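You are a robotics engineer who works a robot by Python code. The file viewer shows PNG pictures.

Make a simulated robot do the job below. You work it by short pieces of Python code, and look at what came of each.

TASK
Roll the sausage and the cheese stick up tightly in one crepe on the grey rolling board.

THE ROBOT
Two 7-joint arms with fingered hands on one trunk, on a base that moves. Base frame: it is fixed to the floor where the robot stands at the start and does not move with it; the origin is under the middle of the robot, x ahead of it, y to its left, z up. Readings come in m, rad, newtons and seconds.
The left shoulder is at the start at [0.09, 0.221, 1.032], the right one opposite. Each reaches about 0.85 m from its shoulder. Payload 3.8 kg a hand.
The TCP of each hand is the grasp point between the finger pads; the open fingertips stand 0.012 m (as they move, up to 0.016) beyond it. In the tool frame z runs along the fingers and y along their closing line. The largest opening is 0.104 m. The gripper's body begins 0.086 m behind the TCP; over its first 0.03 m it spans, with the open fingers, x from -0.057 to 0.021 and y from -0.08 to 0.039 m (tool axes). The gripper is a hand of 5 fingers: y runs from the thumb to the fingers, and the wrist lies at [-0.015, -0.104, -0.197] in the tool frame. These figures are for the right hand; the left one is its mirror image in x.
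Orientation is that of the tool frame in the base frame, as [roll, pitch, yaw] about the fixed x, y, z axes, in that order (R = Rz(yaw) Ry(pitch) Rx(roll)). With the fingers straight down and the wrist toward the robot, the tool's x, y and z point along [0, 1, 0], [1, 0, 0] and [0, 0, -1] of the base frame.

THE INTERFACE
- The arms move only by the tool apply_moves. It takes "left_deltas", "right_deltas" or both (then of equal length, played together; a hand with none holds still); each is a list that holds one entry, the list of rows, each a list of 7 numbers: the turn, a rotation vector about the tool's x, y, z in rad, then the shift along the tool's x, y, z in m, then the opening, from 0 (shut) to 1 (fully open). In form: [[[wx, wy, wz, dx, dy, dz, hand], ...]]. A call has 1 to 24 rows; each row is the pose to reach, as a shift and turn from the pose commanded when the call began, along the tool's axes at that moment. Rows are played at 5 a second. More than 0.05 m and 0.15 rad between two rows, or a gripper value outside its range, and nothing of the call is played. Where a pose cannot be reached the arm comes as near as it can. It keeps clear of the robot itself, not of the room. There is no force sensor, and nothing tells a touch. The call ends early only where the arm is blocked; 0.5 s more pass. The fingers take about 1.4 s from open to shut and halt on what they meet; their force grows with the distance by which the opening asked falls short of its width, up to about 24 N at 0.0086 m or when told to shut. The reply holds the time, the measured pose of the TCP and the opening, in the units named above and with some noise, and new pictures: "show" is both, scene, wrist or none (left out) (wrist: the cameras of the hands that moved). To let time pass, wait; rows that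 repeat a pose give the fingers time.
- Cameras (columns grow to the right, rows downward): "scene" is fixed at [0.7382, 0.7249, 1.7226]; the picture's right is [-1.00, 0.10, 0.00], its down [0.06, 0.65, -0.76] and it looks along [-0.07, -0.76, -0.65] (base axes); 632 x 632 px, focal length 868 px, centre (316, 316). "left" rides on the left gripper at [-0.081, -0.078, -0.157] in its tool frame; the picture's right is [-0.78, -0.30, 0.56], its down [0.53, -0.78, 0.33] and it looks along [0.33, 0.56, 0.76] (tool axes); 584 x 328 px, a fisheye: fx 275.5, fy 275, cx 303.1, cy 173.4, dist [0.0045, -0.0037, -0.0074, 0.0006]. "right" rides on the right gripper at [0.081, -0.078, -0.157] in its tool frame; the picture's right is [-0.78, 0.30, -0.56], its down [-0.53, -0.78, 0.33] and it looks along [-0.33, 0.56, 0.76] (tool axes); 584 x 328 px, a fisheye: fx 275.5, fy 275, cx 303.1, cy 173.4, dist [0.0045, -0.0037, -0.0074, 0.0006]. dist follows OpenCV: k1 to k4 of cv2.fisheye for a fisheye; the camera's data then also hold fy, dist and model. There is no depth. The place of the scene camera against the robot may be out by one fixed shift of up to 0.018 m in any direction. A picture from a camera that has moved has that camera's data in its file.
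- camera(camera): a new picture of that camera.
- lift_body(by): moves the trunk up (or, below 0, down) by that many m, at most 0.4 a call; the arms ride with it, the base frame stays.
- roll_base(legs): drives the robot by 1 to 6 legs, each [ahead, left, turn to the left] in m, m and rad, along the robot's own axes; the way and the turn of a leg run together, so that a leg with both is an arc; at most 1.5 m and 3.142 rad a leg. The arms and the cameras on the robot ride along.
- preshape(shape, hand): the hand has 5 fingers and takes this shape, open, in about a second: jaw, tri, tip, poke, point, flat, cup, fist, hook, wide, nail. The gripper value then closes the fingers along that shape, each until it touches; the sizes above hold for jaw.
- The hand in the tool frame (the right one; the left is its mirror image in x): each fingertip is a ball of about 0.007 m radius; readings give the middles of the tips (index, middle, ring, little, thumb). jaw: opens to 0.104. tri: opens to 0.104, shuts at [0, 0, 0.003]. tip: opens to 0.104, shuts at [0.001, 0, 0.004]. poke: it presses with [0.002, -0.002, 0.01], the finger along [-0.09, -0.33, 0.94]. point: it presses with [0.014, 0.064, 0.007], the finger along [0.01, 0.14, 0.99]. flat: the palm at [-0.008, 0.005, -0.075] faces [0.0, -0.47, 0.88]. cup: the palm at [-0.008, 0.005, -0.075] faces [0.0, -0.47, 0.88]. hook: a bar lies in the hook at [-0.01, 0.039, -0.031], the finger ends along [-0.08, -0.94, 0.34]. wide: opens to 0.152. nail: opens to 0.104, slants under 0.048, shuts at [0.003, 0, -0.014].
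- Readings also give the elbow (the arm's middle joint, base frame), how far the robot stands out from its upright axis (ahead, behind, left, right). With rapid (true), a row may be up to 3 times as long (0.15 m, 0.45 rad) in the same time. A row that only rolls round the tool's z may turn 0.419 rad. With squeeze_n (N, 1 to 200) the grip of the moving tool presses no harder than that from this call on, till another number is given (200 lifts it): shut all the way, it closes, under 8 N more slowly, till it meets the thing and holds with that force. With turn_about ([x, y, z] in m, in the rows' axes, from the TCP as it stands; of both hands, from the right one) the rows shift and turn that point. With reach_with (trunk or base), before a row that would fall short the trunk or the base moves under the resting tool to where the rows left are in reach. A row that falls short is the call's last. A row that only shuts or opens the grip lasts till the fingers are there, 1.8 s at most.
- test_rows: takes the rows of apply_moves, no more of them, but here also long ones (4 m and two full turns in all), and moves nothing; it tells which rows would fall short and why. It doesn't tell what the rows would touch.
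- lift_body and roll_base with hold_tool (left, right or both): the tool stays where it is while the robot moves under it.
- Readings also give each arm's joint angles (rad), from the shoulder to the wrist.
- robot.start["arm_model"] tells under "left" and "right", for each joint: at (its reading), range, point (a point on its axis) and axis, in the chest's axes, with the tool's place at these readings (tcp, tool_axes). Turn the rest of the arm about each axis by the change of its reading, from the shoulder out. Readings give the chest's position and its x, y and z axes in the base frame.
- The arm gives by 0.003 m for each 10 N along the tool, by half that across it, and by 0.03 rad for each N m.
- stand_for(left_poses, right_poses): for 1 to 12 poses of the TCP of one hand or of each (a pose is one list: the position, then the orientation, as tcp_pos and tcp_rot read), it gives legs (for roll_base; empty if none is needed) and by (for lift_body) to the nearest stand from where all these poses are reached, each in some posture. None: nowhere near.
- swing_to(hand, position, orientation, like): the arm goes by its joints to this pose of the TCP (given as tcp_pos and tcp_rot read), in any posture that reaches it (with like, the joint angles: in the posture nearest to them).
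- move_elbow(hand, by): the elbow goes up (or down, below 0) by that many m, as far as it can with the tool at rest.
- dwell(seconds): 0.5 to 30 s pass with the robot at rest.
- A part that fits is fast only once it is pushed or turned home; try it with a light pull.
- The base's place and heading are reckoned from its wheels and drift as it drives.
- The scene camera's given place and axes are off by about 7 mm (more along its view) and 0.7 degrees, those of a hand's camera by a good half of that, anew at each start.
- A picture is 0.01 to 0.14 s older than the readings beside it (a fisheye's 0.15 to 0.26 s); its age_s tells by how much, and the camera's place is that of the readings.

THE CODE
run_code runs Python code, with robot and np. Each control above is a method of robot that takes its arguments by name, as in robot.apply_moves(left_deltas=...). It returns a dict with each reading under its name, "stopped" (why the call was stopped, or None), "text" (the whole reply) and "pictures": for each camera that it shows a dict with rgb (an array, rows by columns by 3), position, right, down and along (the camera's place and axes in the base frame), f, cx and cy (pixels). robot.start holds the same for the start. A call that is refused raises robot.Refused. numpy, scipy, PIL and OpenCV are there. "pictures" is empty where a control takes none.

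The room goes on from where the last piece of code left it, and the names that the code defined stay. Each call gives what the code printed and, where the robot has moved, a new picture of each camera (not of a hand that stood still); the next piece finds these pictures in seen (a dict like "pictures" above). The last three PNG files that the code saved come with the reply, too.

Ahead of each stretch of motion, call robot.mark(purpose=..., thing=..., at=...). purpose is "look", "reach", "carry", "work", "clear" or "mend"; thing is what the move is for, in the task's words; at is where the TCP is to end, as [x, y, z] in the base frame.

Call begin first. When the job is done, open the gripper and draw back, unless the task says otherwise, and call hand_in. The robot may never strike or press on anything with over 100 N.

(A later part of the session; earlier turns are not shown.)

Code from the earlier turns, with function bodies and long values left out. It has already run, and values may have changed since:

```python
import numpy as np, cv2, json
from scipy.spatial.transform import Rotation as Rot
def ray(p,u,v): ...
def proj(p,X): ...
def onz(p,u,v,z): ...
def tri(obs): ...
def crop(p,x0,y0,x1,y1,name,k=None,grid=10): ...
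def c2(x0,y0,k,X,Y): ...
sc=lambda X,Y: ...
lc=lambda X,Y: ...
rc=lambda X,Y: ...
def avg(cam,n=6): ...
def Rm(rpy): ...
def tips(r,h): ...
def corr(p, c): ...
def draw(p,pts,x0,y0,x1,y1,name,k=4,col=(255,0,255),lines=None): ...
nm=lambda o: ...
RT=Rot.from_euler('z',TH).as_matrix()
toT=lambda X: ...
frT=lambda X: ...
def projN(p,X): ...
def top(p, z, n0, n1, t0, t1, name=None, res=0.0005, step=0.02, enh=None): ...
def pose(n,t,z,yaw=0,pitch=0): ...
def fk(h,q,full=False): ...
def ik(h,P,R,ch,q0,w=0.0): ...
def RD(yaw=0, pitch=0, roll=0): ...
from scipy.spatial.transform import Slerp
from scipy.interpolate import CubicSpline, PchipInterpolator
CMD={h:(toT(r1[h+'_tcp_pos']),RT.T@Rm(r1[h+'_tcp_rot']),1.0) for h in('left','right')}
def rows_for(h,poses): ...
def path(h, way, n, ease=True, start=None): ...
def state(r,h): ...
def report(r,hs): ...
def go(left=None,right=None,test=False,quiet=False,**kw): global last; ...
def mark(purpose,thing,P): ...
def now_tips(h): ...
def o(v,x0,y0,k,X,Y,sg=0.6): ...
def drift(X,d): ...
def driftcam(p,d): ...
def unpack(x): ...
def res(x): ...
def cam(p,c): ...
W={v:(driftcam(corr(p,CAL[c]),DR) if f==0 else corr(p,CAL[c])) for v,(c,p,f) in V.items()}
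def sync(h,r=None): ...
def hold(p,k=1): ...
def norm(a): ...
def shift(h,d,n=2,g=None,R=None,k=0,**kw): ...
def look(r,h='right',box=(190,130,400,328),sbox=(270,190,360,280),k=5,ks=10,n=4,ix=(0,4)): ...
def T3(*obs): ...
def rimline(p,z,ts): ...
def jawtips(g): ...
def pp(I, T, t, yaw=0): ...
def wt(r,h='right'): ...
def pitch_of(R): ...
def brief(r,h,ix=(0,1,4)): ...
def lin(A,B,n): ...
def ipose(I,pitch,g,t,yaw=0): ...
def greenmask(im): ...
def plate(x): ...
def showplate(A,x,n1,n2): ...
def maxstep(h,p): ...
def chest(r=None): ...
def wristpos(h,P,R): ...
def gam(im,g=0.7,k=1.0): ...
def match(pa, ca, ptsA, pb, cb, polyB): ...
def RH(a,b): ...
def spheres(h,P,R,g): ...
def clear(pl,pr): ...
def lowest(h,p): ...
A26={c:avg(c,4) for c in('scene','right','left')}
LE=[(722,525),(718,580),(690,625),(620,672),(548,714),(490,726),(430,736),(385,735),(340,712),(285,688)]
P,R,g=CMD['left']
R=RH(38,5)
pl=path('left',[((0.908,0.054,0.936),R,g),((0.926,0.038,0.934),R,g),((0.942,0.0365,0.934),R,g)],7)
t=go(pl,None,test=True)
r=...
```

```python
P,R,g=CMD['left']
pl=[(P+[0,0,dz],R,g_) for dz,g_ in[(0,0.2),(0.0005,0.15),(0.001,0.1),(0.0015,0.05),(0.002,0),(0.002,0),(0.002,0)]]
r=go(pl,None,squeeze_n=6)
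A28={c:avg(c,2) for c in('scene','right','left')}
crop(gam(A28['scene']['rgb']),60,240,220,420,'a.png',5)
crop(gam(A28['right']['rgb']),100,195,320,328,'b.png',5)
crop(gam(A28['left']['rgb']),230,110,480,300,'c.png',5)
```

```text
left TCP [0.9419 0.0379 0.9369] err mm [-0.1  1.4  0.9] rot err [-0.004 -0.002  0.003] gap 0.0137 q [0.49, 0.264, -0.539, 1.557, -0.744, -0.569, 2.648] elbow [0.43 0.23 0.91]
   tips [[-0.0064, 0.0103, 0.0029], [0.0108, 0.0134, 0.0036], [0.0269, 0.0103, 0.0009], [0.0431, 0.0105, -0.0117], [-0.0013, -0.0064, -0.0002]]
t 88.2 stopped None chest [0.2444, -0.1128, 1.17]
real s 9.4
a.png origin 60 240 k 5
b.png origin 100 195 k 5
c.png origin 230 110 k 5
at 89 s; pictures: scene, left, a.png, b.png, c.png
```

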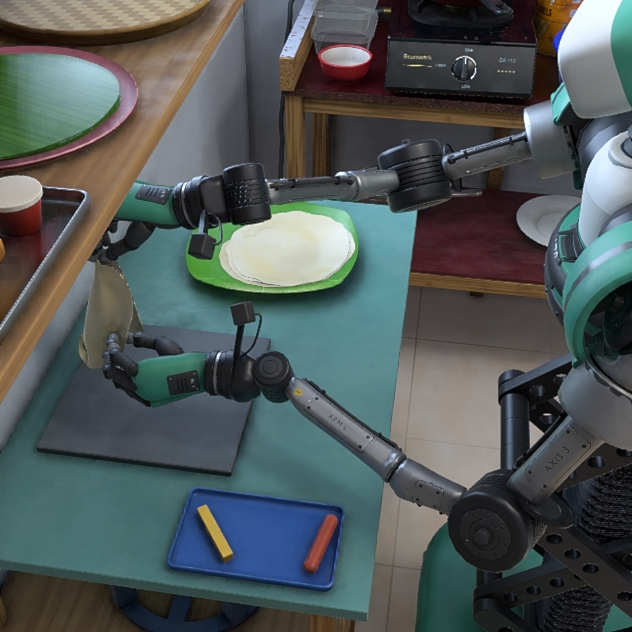

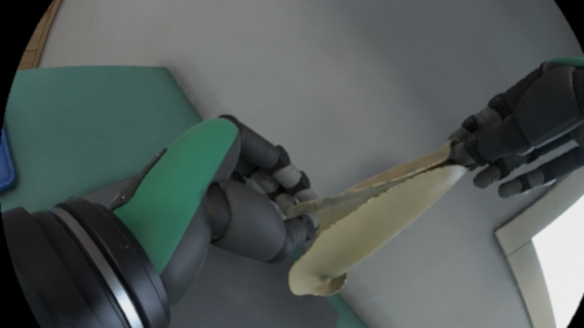

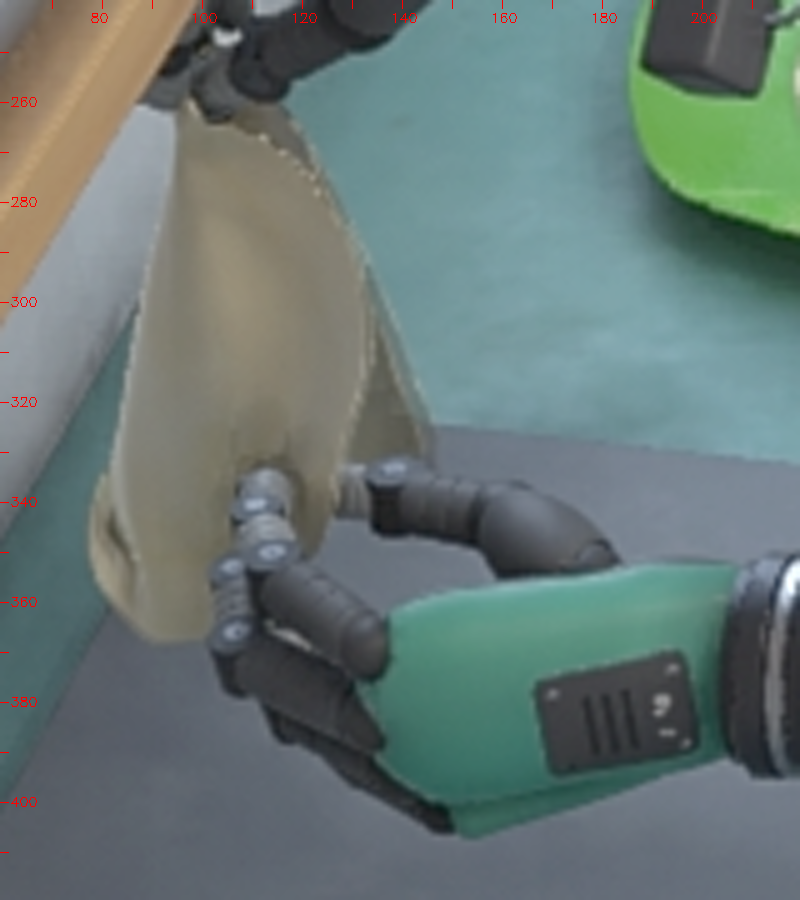

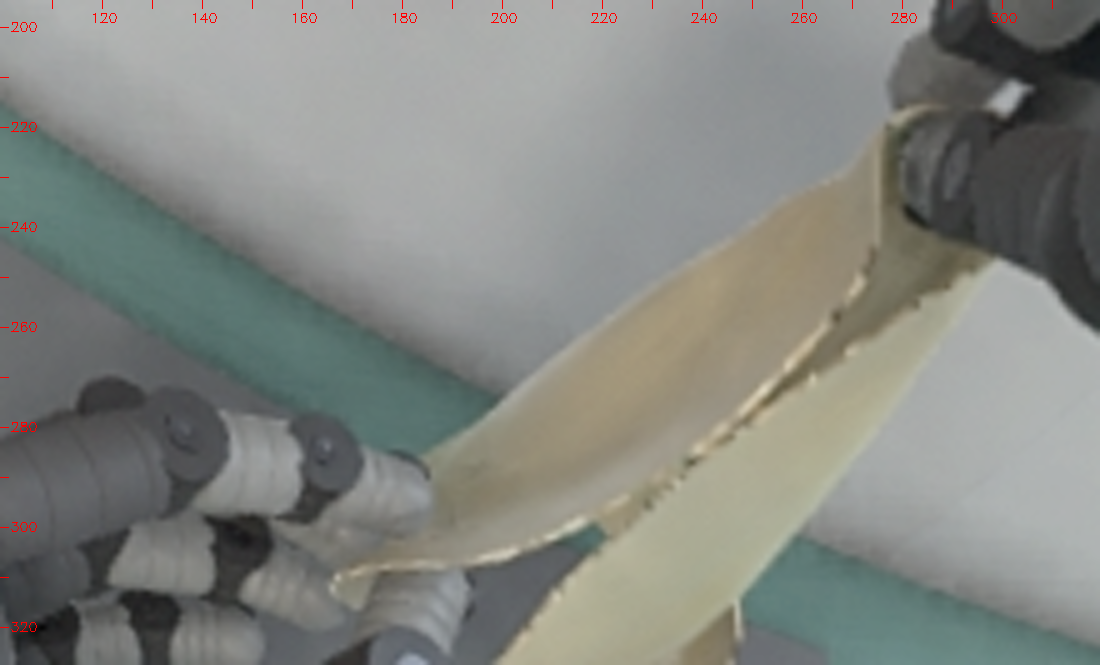

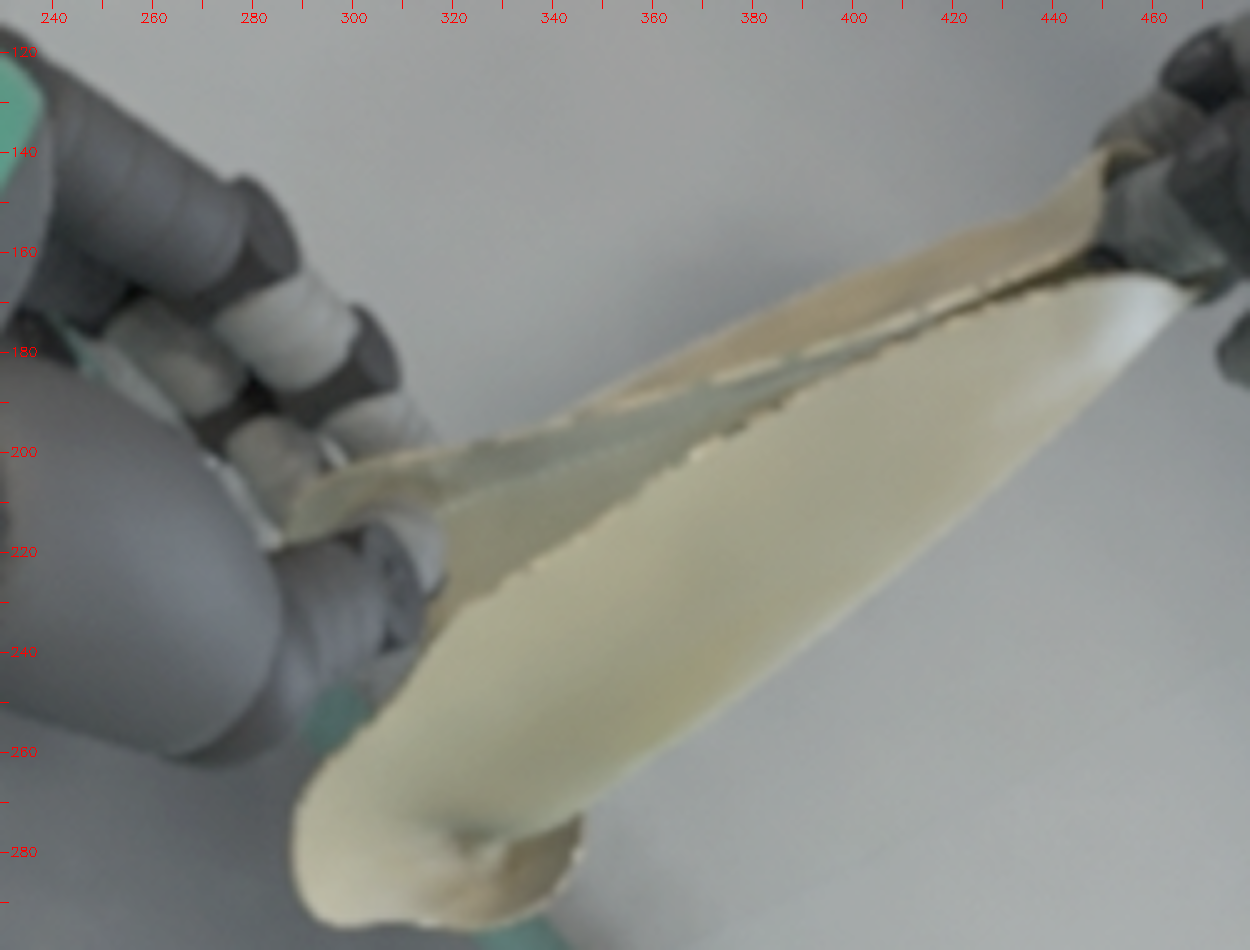

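```python
T,_=now_tips('left'); print((T@RT-CMD['left'][0])@CMD['left'][1])
PZ=np.array([0,0,0.0035])
def pinch(h): P,R,g=CMD[h]; return P+R@PZ
LCH=np.linalg.norm(pinch('left')-pinch('right')); print('chord',LCH)
PSI=10; chd=np.radians(59); cvec=np.array([np.cos(chd),np.sin(chd),0]); fvec=np.array([np.sin(chd),-np.cos(chd),0])
RRf,RLf=RD(PSI,46),RD(-39,44)
def hang(R,a): return Rot.from_rotvec(cvec*np.radians(a)).as_matrix()@R
print(hang(RRf,15)[:,2],hang(RLf,15)[:,2])
def rslerp(A,B,u): return Slerp([0,1],Rot.from_matrix(np.array([A,B])))(float(np.clip(u,0,1))).as_matrix()
def sm(u): u=np.clip(u,0,1); return 0.3*u+0.7*(0.5-0.5*np.cos(np.pi*u))
N=20; pR0,pL0=pinch('right'),pinch('left'); d0=(pL0-pR0)/LCH; dm=np.array([0.0,0.76,-0.65]); 
M0=np.array([0.968,-0.042,1.035]); pR1=M0-cvec*LCH*0.95/2
pl=[];pr=[]
for i in range(1,N+1):
    u=sm(i/N); d=(1-u)**2*d0+2*u*(1-u)*(2*dm-0.5*(d0+cvec))+u*u*cvec; d/=np.linalg.norm(d)
    a=pR0+(pR1-pR0)*np.array([u,u,u*u]); b=a+d*LCH*(1-0.05*min(1,3*u))
    Ra=rslerp(CMD['right'][1],hang(RRf,15),u); Rb=rslerp(CMD['left'][1],hang(RLf,15),u)
    pr.append((a-Ra@PZ,Ra,0.0)); pl.append((b-Rb@PZ,Rb,0.0))
print(maxstep('left',pl),maxstep('right',pr)); print([clear(a,b) for a,b in zip(pl,pr)]); print(pl[-1][0],pr[-1][0])
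t=go(pl,pr,test=True)
```

```text
[[-0.0063  0.0097  0.0029]
 [ 0.0108  0.0123  0.0026]
 [ 0.0261  0.0089  0.0001]
 [ 0.0422  0.0108 -0.0123]
 [-0.002  -0.0051 -0.0006]]
chord 0.12212673144322257
[ 0.5384  0.227  -0.8115] [ 0.3602 -0.3292 -0.8729]
(np.float64(0.010894307993190652), 0.12354405855879474) (np.float64(0.007206510747246322), 0.01622264112824808)
[(0.061, 20, 20), (0.059, 20, 20), (0.056, 20, 20), (0.053, 20, 20), (0.05, 20, 20), (0.047, 20, 20), (0.044, 20, 20), (0.043, 20, 20), (0.042, 20, 20), (0.043, 20, 20), (0.044, 20, 20), (0.045, 20, 20), (0.047, 20, 20), (0.05, 20, 20), (0.052, 20, 20), (0.054, 20, 20), (0.056, 20, 20), (0.058, 20, 20), (0.059, 20, 20), (0.06, 20, 20)]
[0.9966 0.0089 1.0381] [ 0.9362 -0.0925  1.0378]
every row is in reach
left fingertips at the last pose, as now bent (base frame): [[0.97, -0.245, 1.041], [0.985, -0.236, 1.041], [0.995, -0.223, 1.042], [1.006, -0.21, 1.053], [0.965, -0.231, 1.036]]
right fingertips at the last pose, as now bent (base frame): [[0.893, -0.313, 1.037], [0.89, -0.332, 1.034], [0.883, -0.347, 1.033], [0.877, -0.363, 1.041], [0.883, -0.318, 1.03]]
at 89 s; pictures: scene
```

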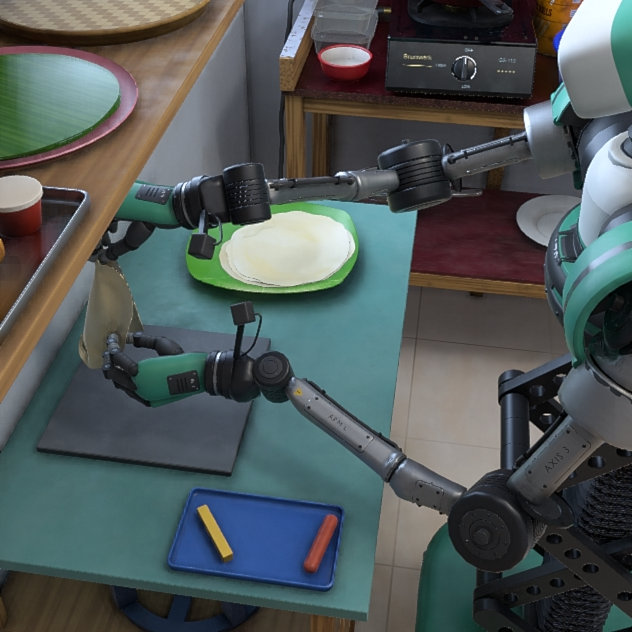

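```python
mark('carry','crepe',pr[-1][0])
r=go(pl[:10],pr[:10])
A29={c:avg(c,2) for c in('scene','right','left')}
crop(gam(A29['scene']['rgb']),40,200,240,420,'a.png',4)
crop(gam(A29['right']['rgb']),60,130,380,328,'b.png',4)
crop(gam(A29['left']['rgb']),230,100,520,328,'c.png',4)
```

```text
left TCP [0.9515 0.0496 0.9746] err mm [0.7 2.4 0.3] rot err [-0.007 -0.002  0.004] gap 0.0089 q [1.018, 0.768, -1.084, 1.553, -0.15, -0.279, 2.04] elbow [0.49 0.35 1.04]
   tips [[-0.0059, 0.0091, 0.0031], [0.0111, 0.0104, 0.0035], [0.0265, 0.0048, 0.0001], [0.0431, 0.0068, -0.012], [-0.0015, -0.0051, 0.0005]]
right TCP [ 0.9513 -0.0451  1.0512] err mm [ 0.7 -1.3  0.5] rot err [ 0.001  0.001 -0.002] gap 0.0 q [1.141, 0.234, -0.892, 1.522, 0.035, -1.117, 0.953] elbow [ 0.56 -0.32  1.03]
   tips [[0.0066, 0.0044, 0.006], [-0.0125, 0.0026, 0.0046], [-0.0279, -0.0005, 0.0006], [-0.0423, 0.0018, -0.0115], [0.0002, -0.0072, 0.0044]]
t 91.9 stopped None chest [0.244, -0.1131, 1.171]
real s 11.1
a.png origin 40 200 k 4
b.png origin 60 130 k 4
c.png origin 230 100 k 4
at 94 s; pictures: scene, right, left, a.png, b.png, c.png
```

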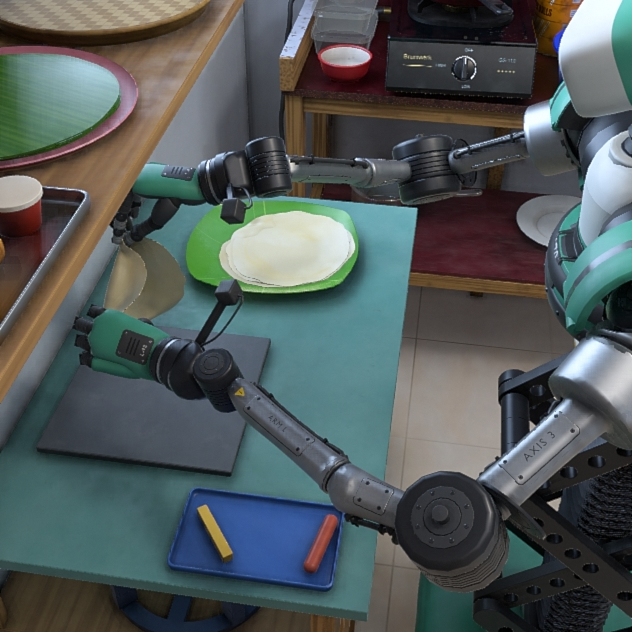

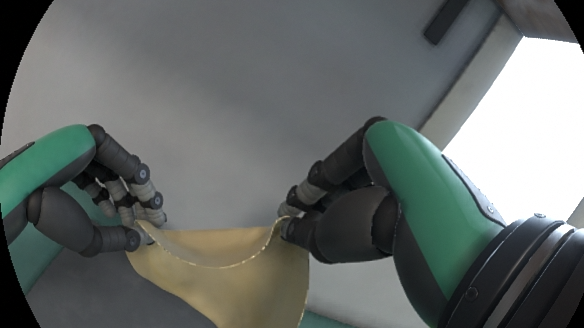

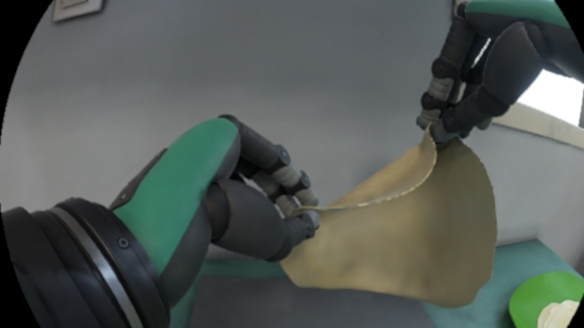

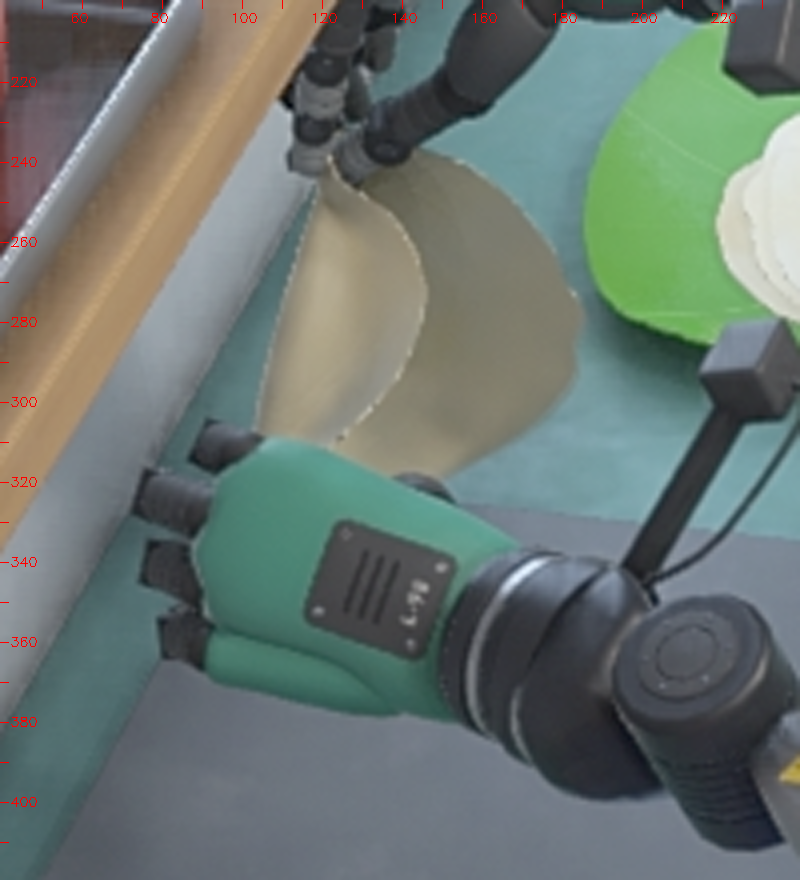

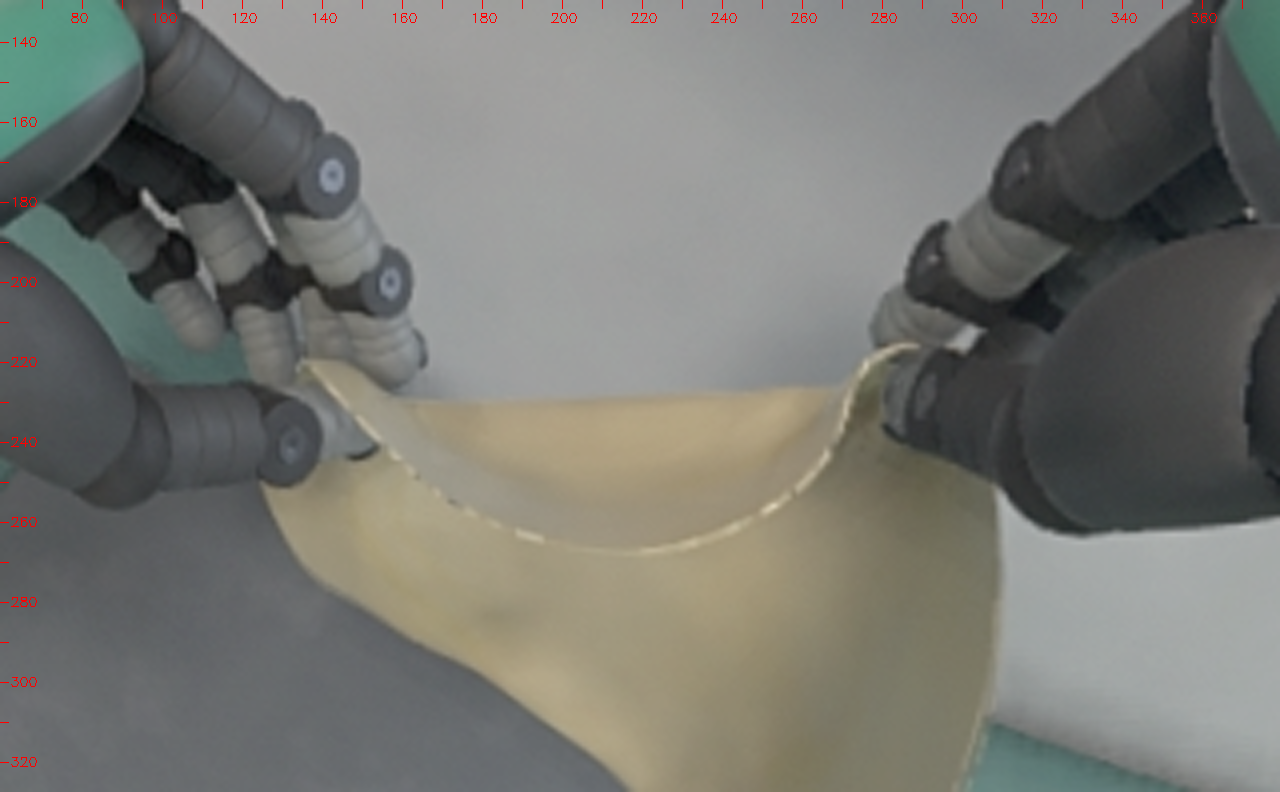

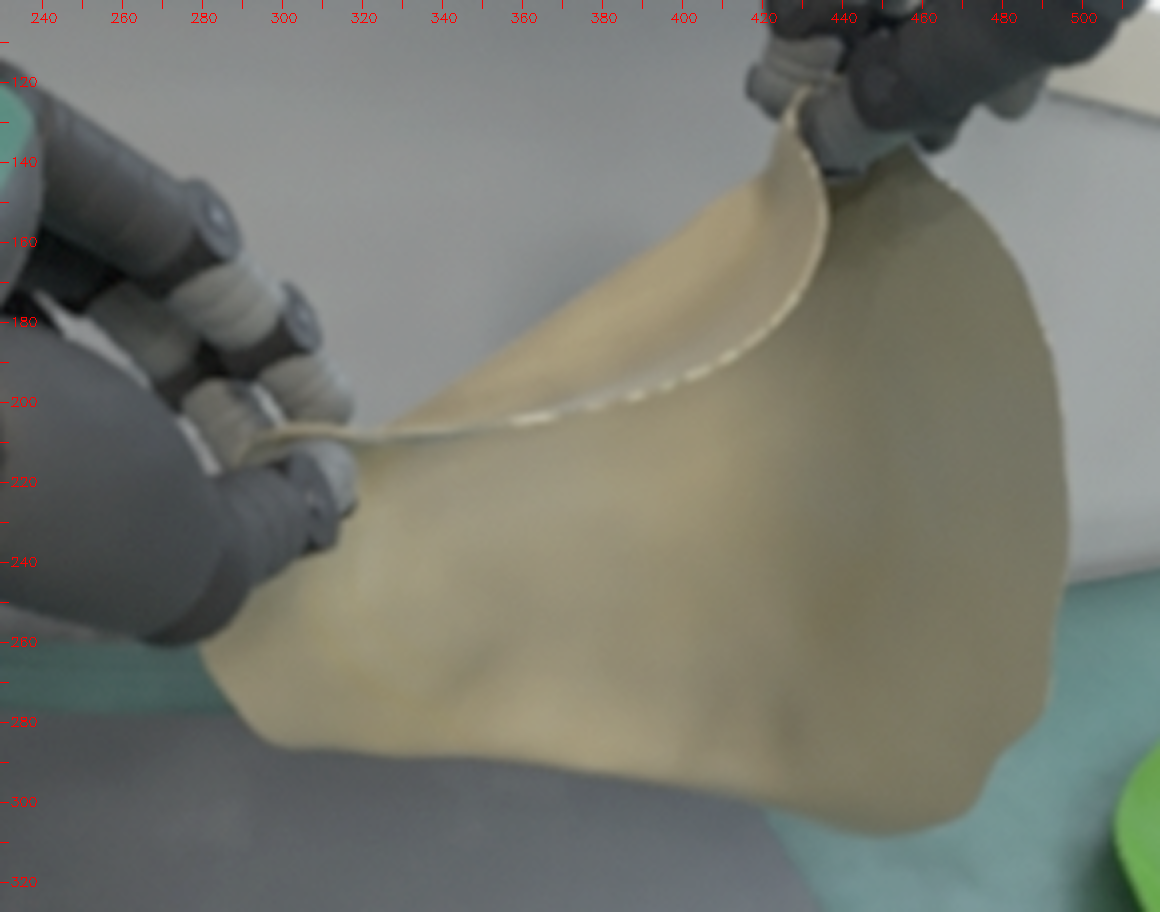

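```python
r=go(hold(pl[10:],1),hold(pr[10:],1))
A30={c:avg(c,2) for c in('scene','right','left')}
crop(gam(A30['scene']['rgb']),20,160,260,420,'a.png',4)
crop(gam(A30['right']['rgb']),40,100,380,328,'b.png',3)
crop(gam(A30['left']['rgb']),200,100,540,328,'c.png',3)
```

```text
left TCP [0.9982 0.0093 1.0385] err mm [1.6 0.5 0.4] rot err [ 0.002 -0.001  0.005] gap 0.0089 q [2.087, 0.391, -2.358, 1.119, 0.267, 0.215, 1.899] elbow [0.57 0.26 1.25]
   tips [[-0.0059, 0.0091, 0.0031], [0.0111, 0.0104, 0.0035], [0.0265, 0.0048, 0.0001], [0.0431, 0.0068, -0.012], [-0.0015, -0.0051, 0.0005]]
right TCP [ 0.9369 -0.092   1.0375] err mm [ 0.7  0.5 -0.3] rot err [ 0.004  0.003 -0.008] gap 0.0 q [1.042, 0.433, -0.82, 1.679, 0.195, -0.995, 0.929] elbow [ 0.53 -0.37  1.01]
   tips [[0.007, 0.004, 0.0039], [-0.0125, 0.0026, 0.0046], [-0.0279, -0.0005, 0.0006], [-0.0423, 0.0018, -0.0115], [0.0002, -0.0072, 0.0044]]
t 96.7 stopped None chest [0.2442, -0.1128, 1.1705]
real s 11.3
a.png origin 20 160 k 4
b.png origin 40 100 k 3
c.png origin 200 100 k 3
at 97 s; pictures: scene, right, left, a.png, b.png, c.png
```

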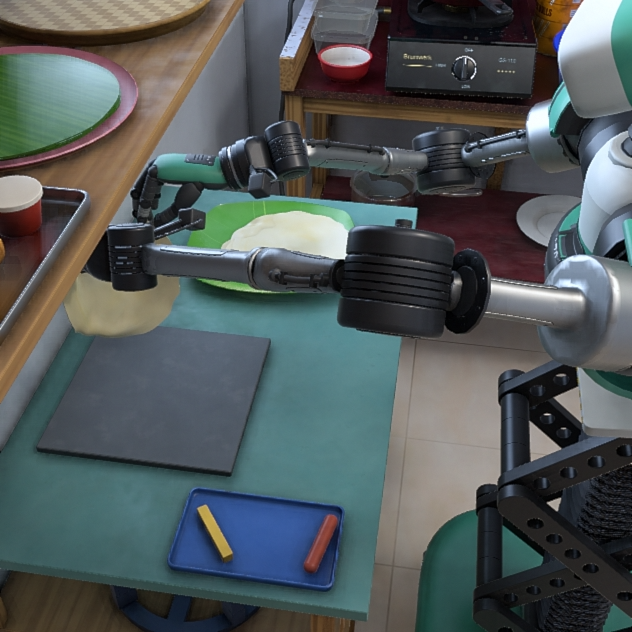

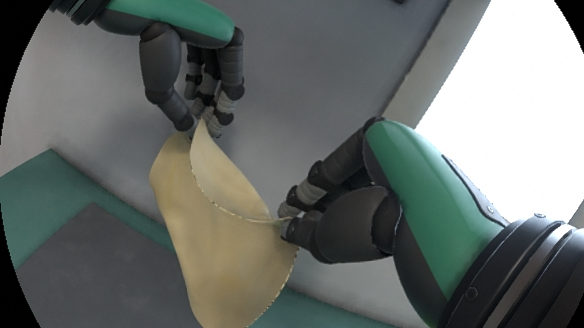

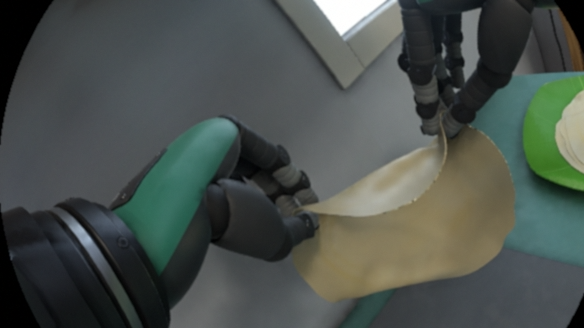

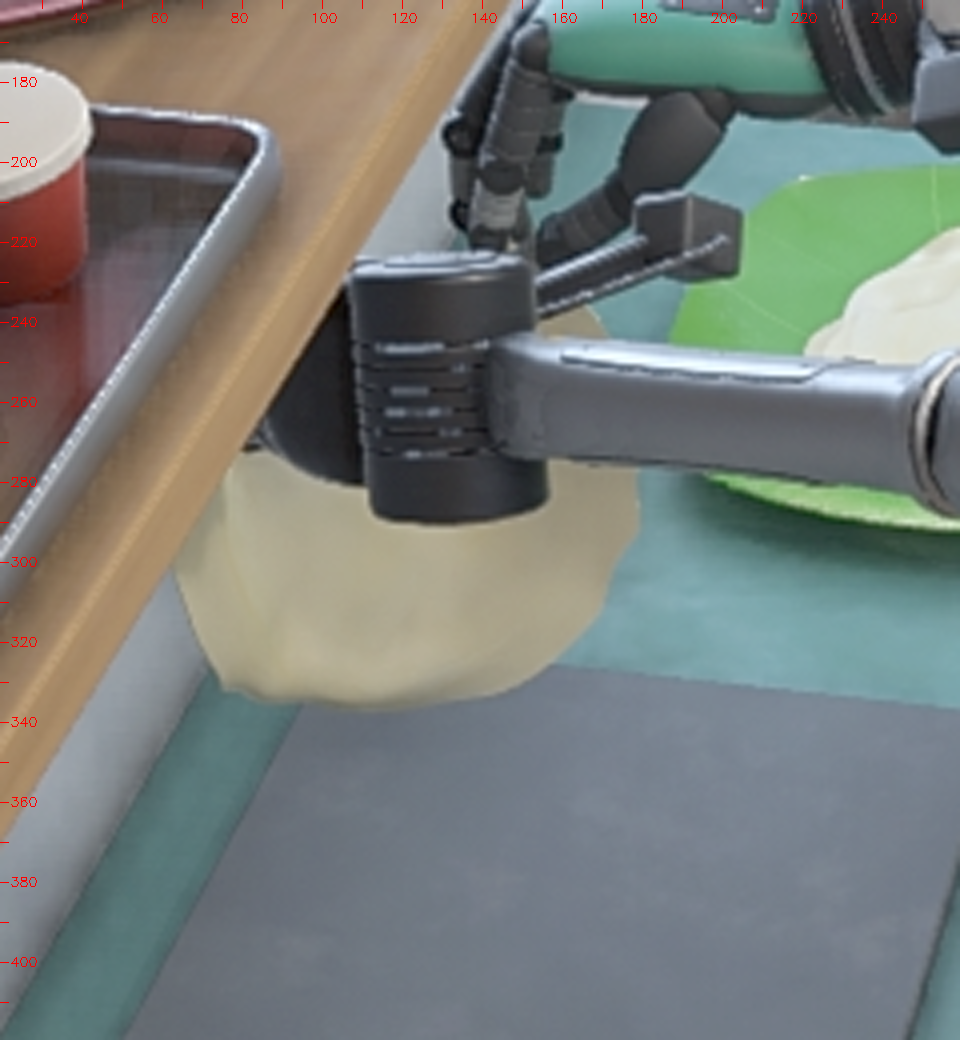

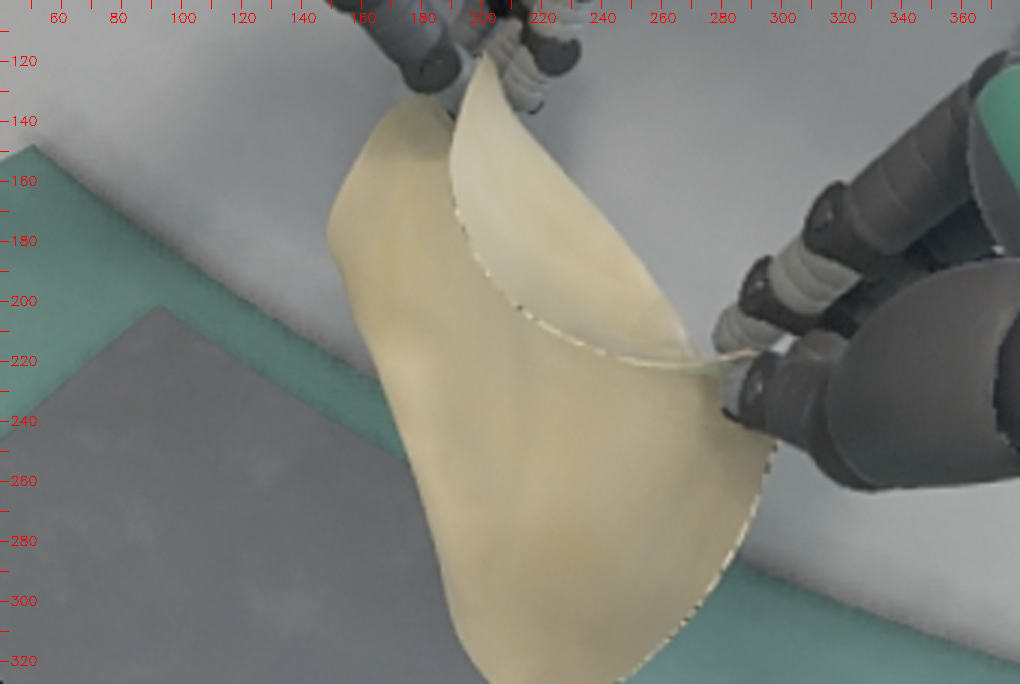

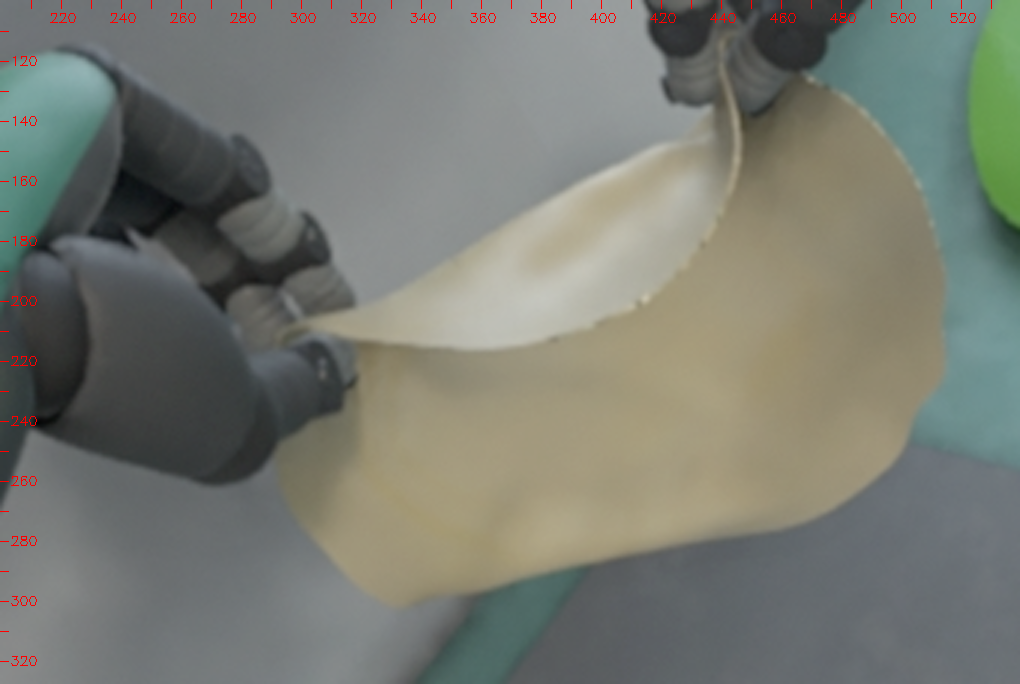

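```python
W['S']=cam(A30['scene'],'scene'); W['Rn']=cam(A30['right'],'right'); W['Ln']=cam(A30['left'],'left')
LB=[(275,445),(285,490),(340,560),(400,606),(470,595),(580,568),(700,542),(800,525),(890,465),(915,420),(943,370),(943,270),(915,180),(870,110),(805,75)]
print('scene+left'); match(W['S'],(20,160,4),[(178,580),(222,685),(290,703),(380,710),(490,695),(555,665),(603,605),(612,565),(638,525),(636,470)],W['Ln'],(200,100,3),LB)
RB=[(420,95),(375,130),(328,225),(350,300),(385,380),(420,490),(450,610),(490,683)]
print('right+left'); match(W['Rn'],(40,100,3),RB,W['Ln'],(200,100,3),LB)
print('flap'); match(W['Rn'],(40,100,3),[(452,160),(470,240),(520,308),(600,352),(680,368)],W['Ln'],(200,100,3),[(300,328),(380,342),(480,350),(560,338),(645,300),(705,240),(735,170),(735,120),(722,50)])
```

```text
scene+left
(178, 580) -> [1.0113 0.0419 0.9924] err 0.2 [303. 274.]
(222, 685) -> [1.0033 0.0433 0.9487] err 0.2 [336. 301.]
(290, 703) -> [0.9963 0.0126 0.9151] err 0.0 [378. 293.]
(380, 710) -> [ 0.9801 -0.0218  0.8843] err 0.3 [420. 283.]
(490, 695) -> [ 0.949  -0.049   0.8725] err 0.2 [459. 276.]
(555, 665) -> [ 1.1725 -0.6647  0.3324] err 0.0 [510. 176.]
(603, 605) -> [ 0.9127 -0.0804  0.8949] err 0.0 [500. 248.]
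(612, 565) -> [ 0.901  -0.064   0.9288] err 0.0 [500. 248.]
(638, 525) -> [ 0.9041 -0.1043  0.9153] err 0.0 [514. 217.]
(636, 470) -> [ 0.8772 -0.0351  0.9968] err 0.0 [504. 240.]
right+left
(420, 95) -> [1.0086 0.0319 1.021 ] err 2.3 [291. 248.]
(375, 130) -> [ 0.8656 -0.0193  1.0867] err 0.4 [480. 131.]
(328, 225) -> [0.9964 0.045  0.968 ] err 0.0 [327. 297.]
(350, 300) -> [1.0173 0.0378 0.9252] err 0.1 [344. 300.]
(385, 380) -> [1.0276 0.0176 0.8865] err 0.1 [367. 295.]
(420, 490) -> [ 0.994  -0.0185  0.8747] err 0.0 [411. 285.]
(450, 610) -> [ 0.8832 -0.0529  0.9766] err 0.0 [509. 231.]
(490, 683) -> [ 0.9375 -0.0743  0.8583] err 0.0 [481. 264.]
flap
(452, 160) -> [ 0.9561 -0.0028  1.0368] err 0.3 [350. 215.]
(470, 240) -> [ 0.8977 -0.0287  1.0579] err 0.2 [440. 168.]
(520, 308) -> [ 0.9613 -0.0332  1.0033] err 0.0 [393. 209.]
(600, 352) -> [ 0.9183 -0.0578  1.0346] err 0.0 [444. 157.]
(680, 368) -> [ 0.9259 -0.0749  1.0349] err 0.0 [444. 138.]
at 97 s; pictures: none, as the robot has not moved
```

```python
def both(M,a,k=0.96):
    Ra,Rb=hang(RRf,a),hang(RLf,a); M=np.array(M,float)
    return (M+cvec*LCH*k/2-Rb@PZ,Rb,0.0),(M-cvec*LCH*k/2-Ra@PZ,Ra,0.0)
Mt=np.array([0.981,-0.050,0.83])
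def Mat(b,h): return Mt-fvec*b+[0,0,h]
bh=[(0.015,0.205),(0.004,0.188),(0.002,0.172),(0.016,0.158),(0.05,0.133),(0.095,0.097),(0.135,0.062),(0.158,0.042)]
bh=np.array(bh); s_=np.r_[0,np.cumsum(np.linalg.norm(np.diff(bh,axis=0),axis=1))]; s_/=s_[-1]
U=[sm(i/18) for i in range(1,19)]; BH=PchipInterpolator(s_,bh)(U)
prs=[both(Mat(*q),15*(1-u),0.95+0.01*u) for q,u in zip(BH,U)]
pl=[a for a,b in prs]; pr=[b for a,b in prs]
print(pl[0][0],CMD['left'][0],maxstep('left',pl),min(clear(a,b) for a,b in prs),lowest('left',pl[-1]),lowest('right',pr[-1]),pr[-1][0])
t=go(pl,pr,test=True)
if 'every row is in reach' in t['text']:
    mark('carry','crepe',(0.787,-0.005,0.849))
    r=go(hold(pl,1),hold(pr,1))
    A31={c:avg(c,2) for c in('scene','right','left')}
    crop(gam(A31['scene']['rgb'],0.9),20,260,340,500,'a.png',4)
    crop(gam(A31['right']['rgb']),40,60,380,328,'b.png',3)
    crop(gam(A31['left']['rgb']),200,60,540,328,'c.png',3)
```

```text
[1.0001 0.0066 1.0339] [0.9966 0.0089 1.0381] (np.float64(0.018636042660810377), 0.020274668441959968) (0.06, 20, 20) (0.859, 16) (0.859, 16) [ 0.8129 -0.0193  0.8744]
every row is in reach
left fingertips at the last pose, as now bent (base frame): [[0.869, -0.144, 0.879], [0.883, -0.134, 0.88], [0.892, -0.12, 0.879], [0.901, -0.105, 0.889], [0.866, -0.131, 0.871]]
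right fingertips at the last pose, as now bent (base frame): [[0.79, -0.211, 0.874], [0.788, -0.23, 0.874], [0.782, -0.246, 0.874], [0.774, -0.26, 0.884], [0.782, -0.218, 0.867]]
left TCP [0.8727 0.0833 0.8748] err mm [-1.2  0.1  0.3] rot err [-0.002 -0.002  0.001] gap 0.0089 q [0.773, 0.923, -1.009, 1.62, -0.105, 0.087, 1.138] elbow [0.44 0.39 1.02]
   tips [[-0.0059, 0.0091, 0.0031], [0.0111, 0.0104, 0.0035], [0.0265, 0.0048, 0.0001], [0.0431, 0.0068, -0.012], [-0.0015, -0.0051, 0.0005]]
right TCP [ 0.8135 -0.0193  0.8729] err mm [ 0.6 -0.  -1.5] rot err [ 0.002 -0.002 -0.002] gap 0.0 q [0.538, 0.353, -1.033, 1.815, -0.764, -0.925, 1.295] elbow [ 0.43 -0.35  0.92]
   tips [[0.007, 0.004, 0.0039], [-0.0125, 0.0026, 0.0046], [-0.0279, -0.0005, 0.0006], [-0.0423, 0.0018, -0.0115], [-0.0007, -0.0069, 0.0038]]
t 101.5 stopped None chest [0.2442, -0.1127, 1.1704]
real s 16.7
a.png origin 20 260 k 4
b.png origin 40 60 k 3
c.png origin 200 60 k 3
at 102 s; pictures: scene, right, left, a.png, b.png, c.png
```

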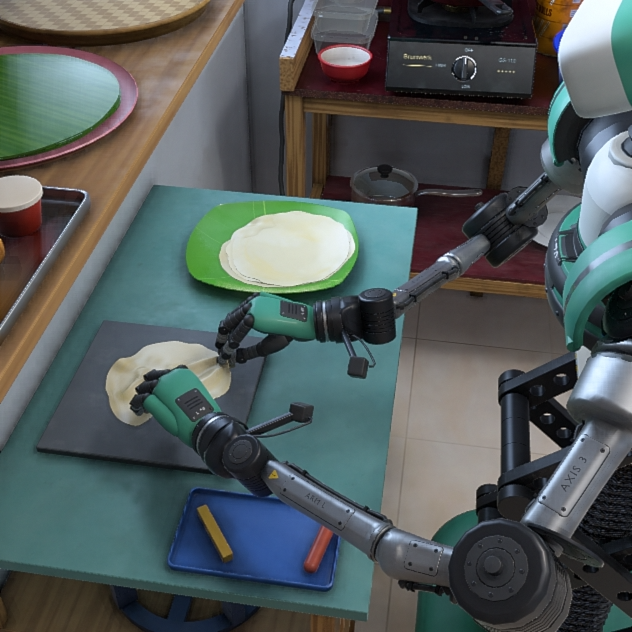

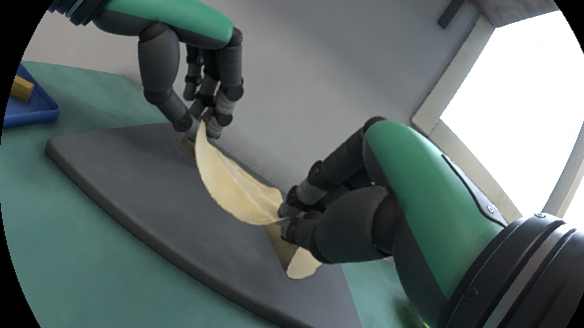

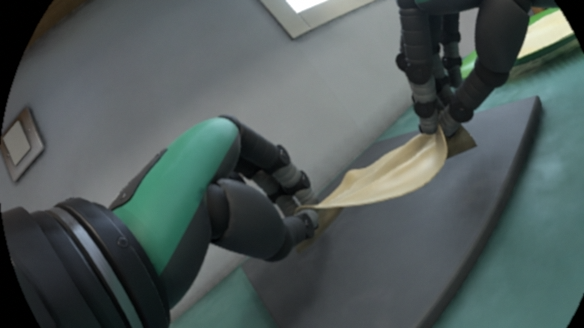

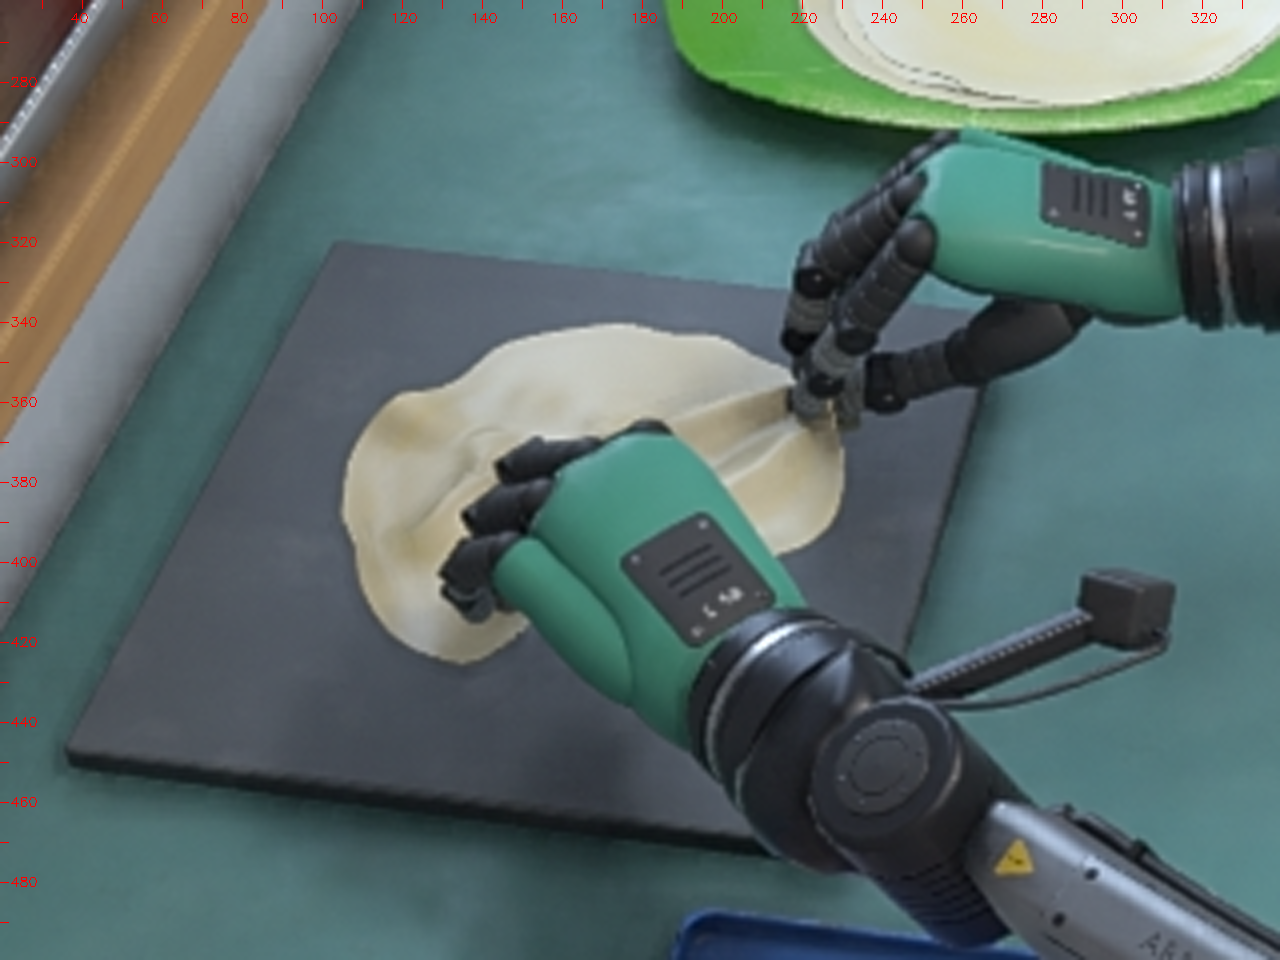

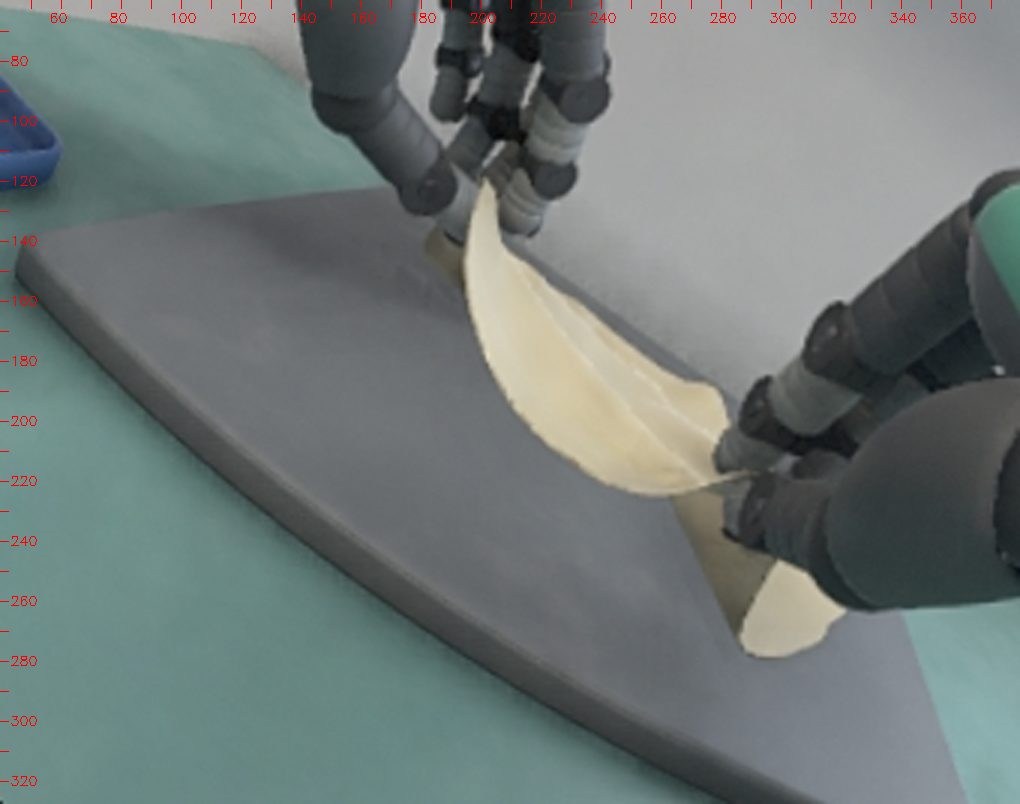

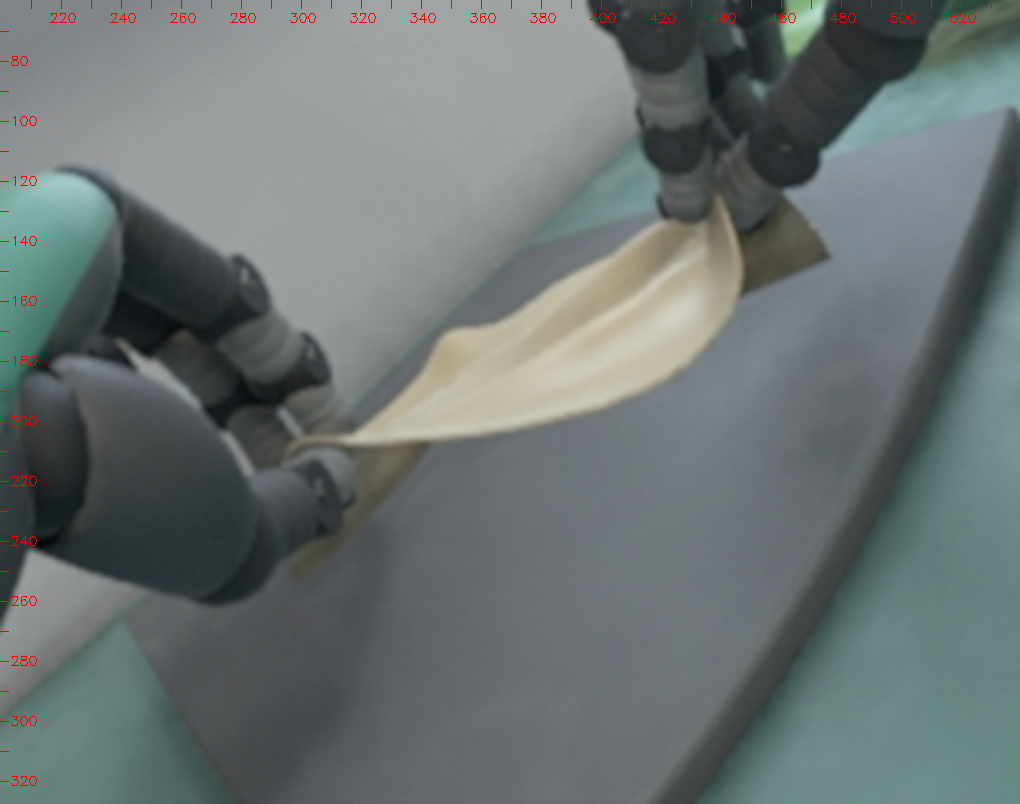

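```python
top(cam(A31['scene'],'scene'),0.832,0.74,1.06,-0.14,0.18,'a.png',res=0.00035,step=0.02,enh=(40,1.4))
W['S']=cam(A31['scene'],'scene'); W['Rn']=cam(A31['right'],'right'); W['Ln']=cam(A31['left'],'left')
print('hump',T3(('S',20,260,4,410,392),('Rn',40,60,3,712,385),('Ln',200,60,3,448,331)))
match(W['Rn'],(40,60,3),[(470,300),(510,400),(570,460),(650,495)],W['Ln'],(200,60,3),[(300,440),(400,442),(520,430),(620,402),(690,362),(735,310),(742,260),(720,200)])
```

```text
hump (array([ 0.9712, -0.0154,  0.8481]), [array([0.4, 1.4]), array([1.8, 0.7]), array([-1.5, -0.1])])
(470, 300) -> [0.7576 0.0509 0.8887] err 0.0 [446. 145.]
(510, 400) -> [0.8034 0.0407 0.8601] err 0.0 [416. 188.]
(570, 460) -> [0.8352 0.0217 0.8428] err 0.0 [411. 191.]
(650, 495) -> [ 0.9585 -0.0181  0.7961] err 0.0 [378. 201.]
at 102 s; pictures: a.png
```

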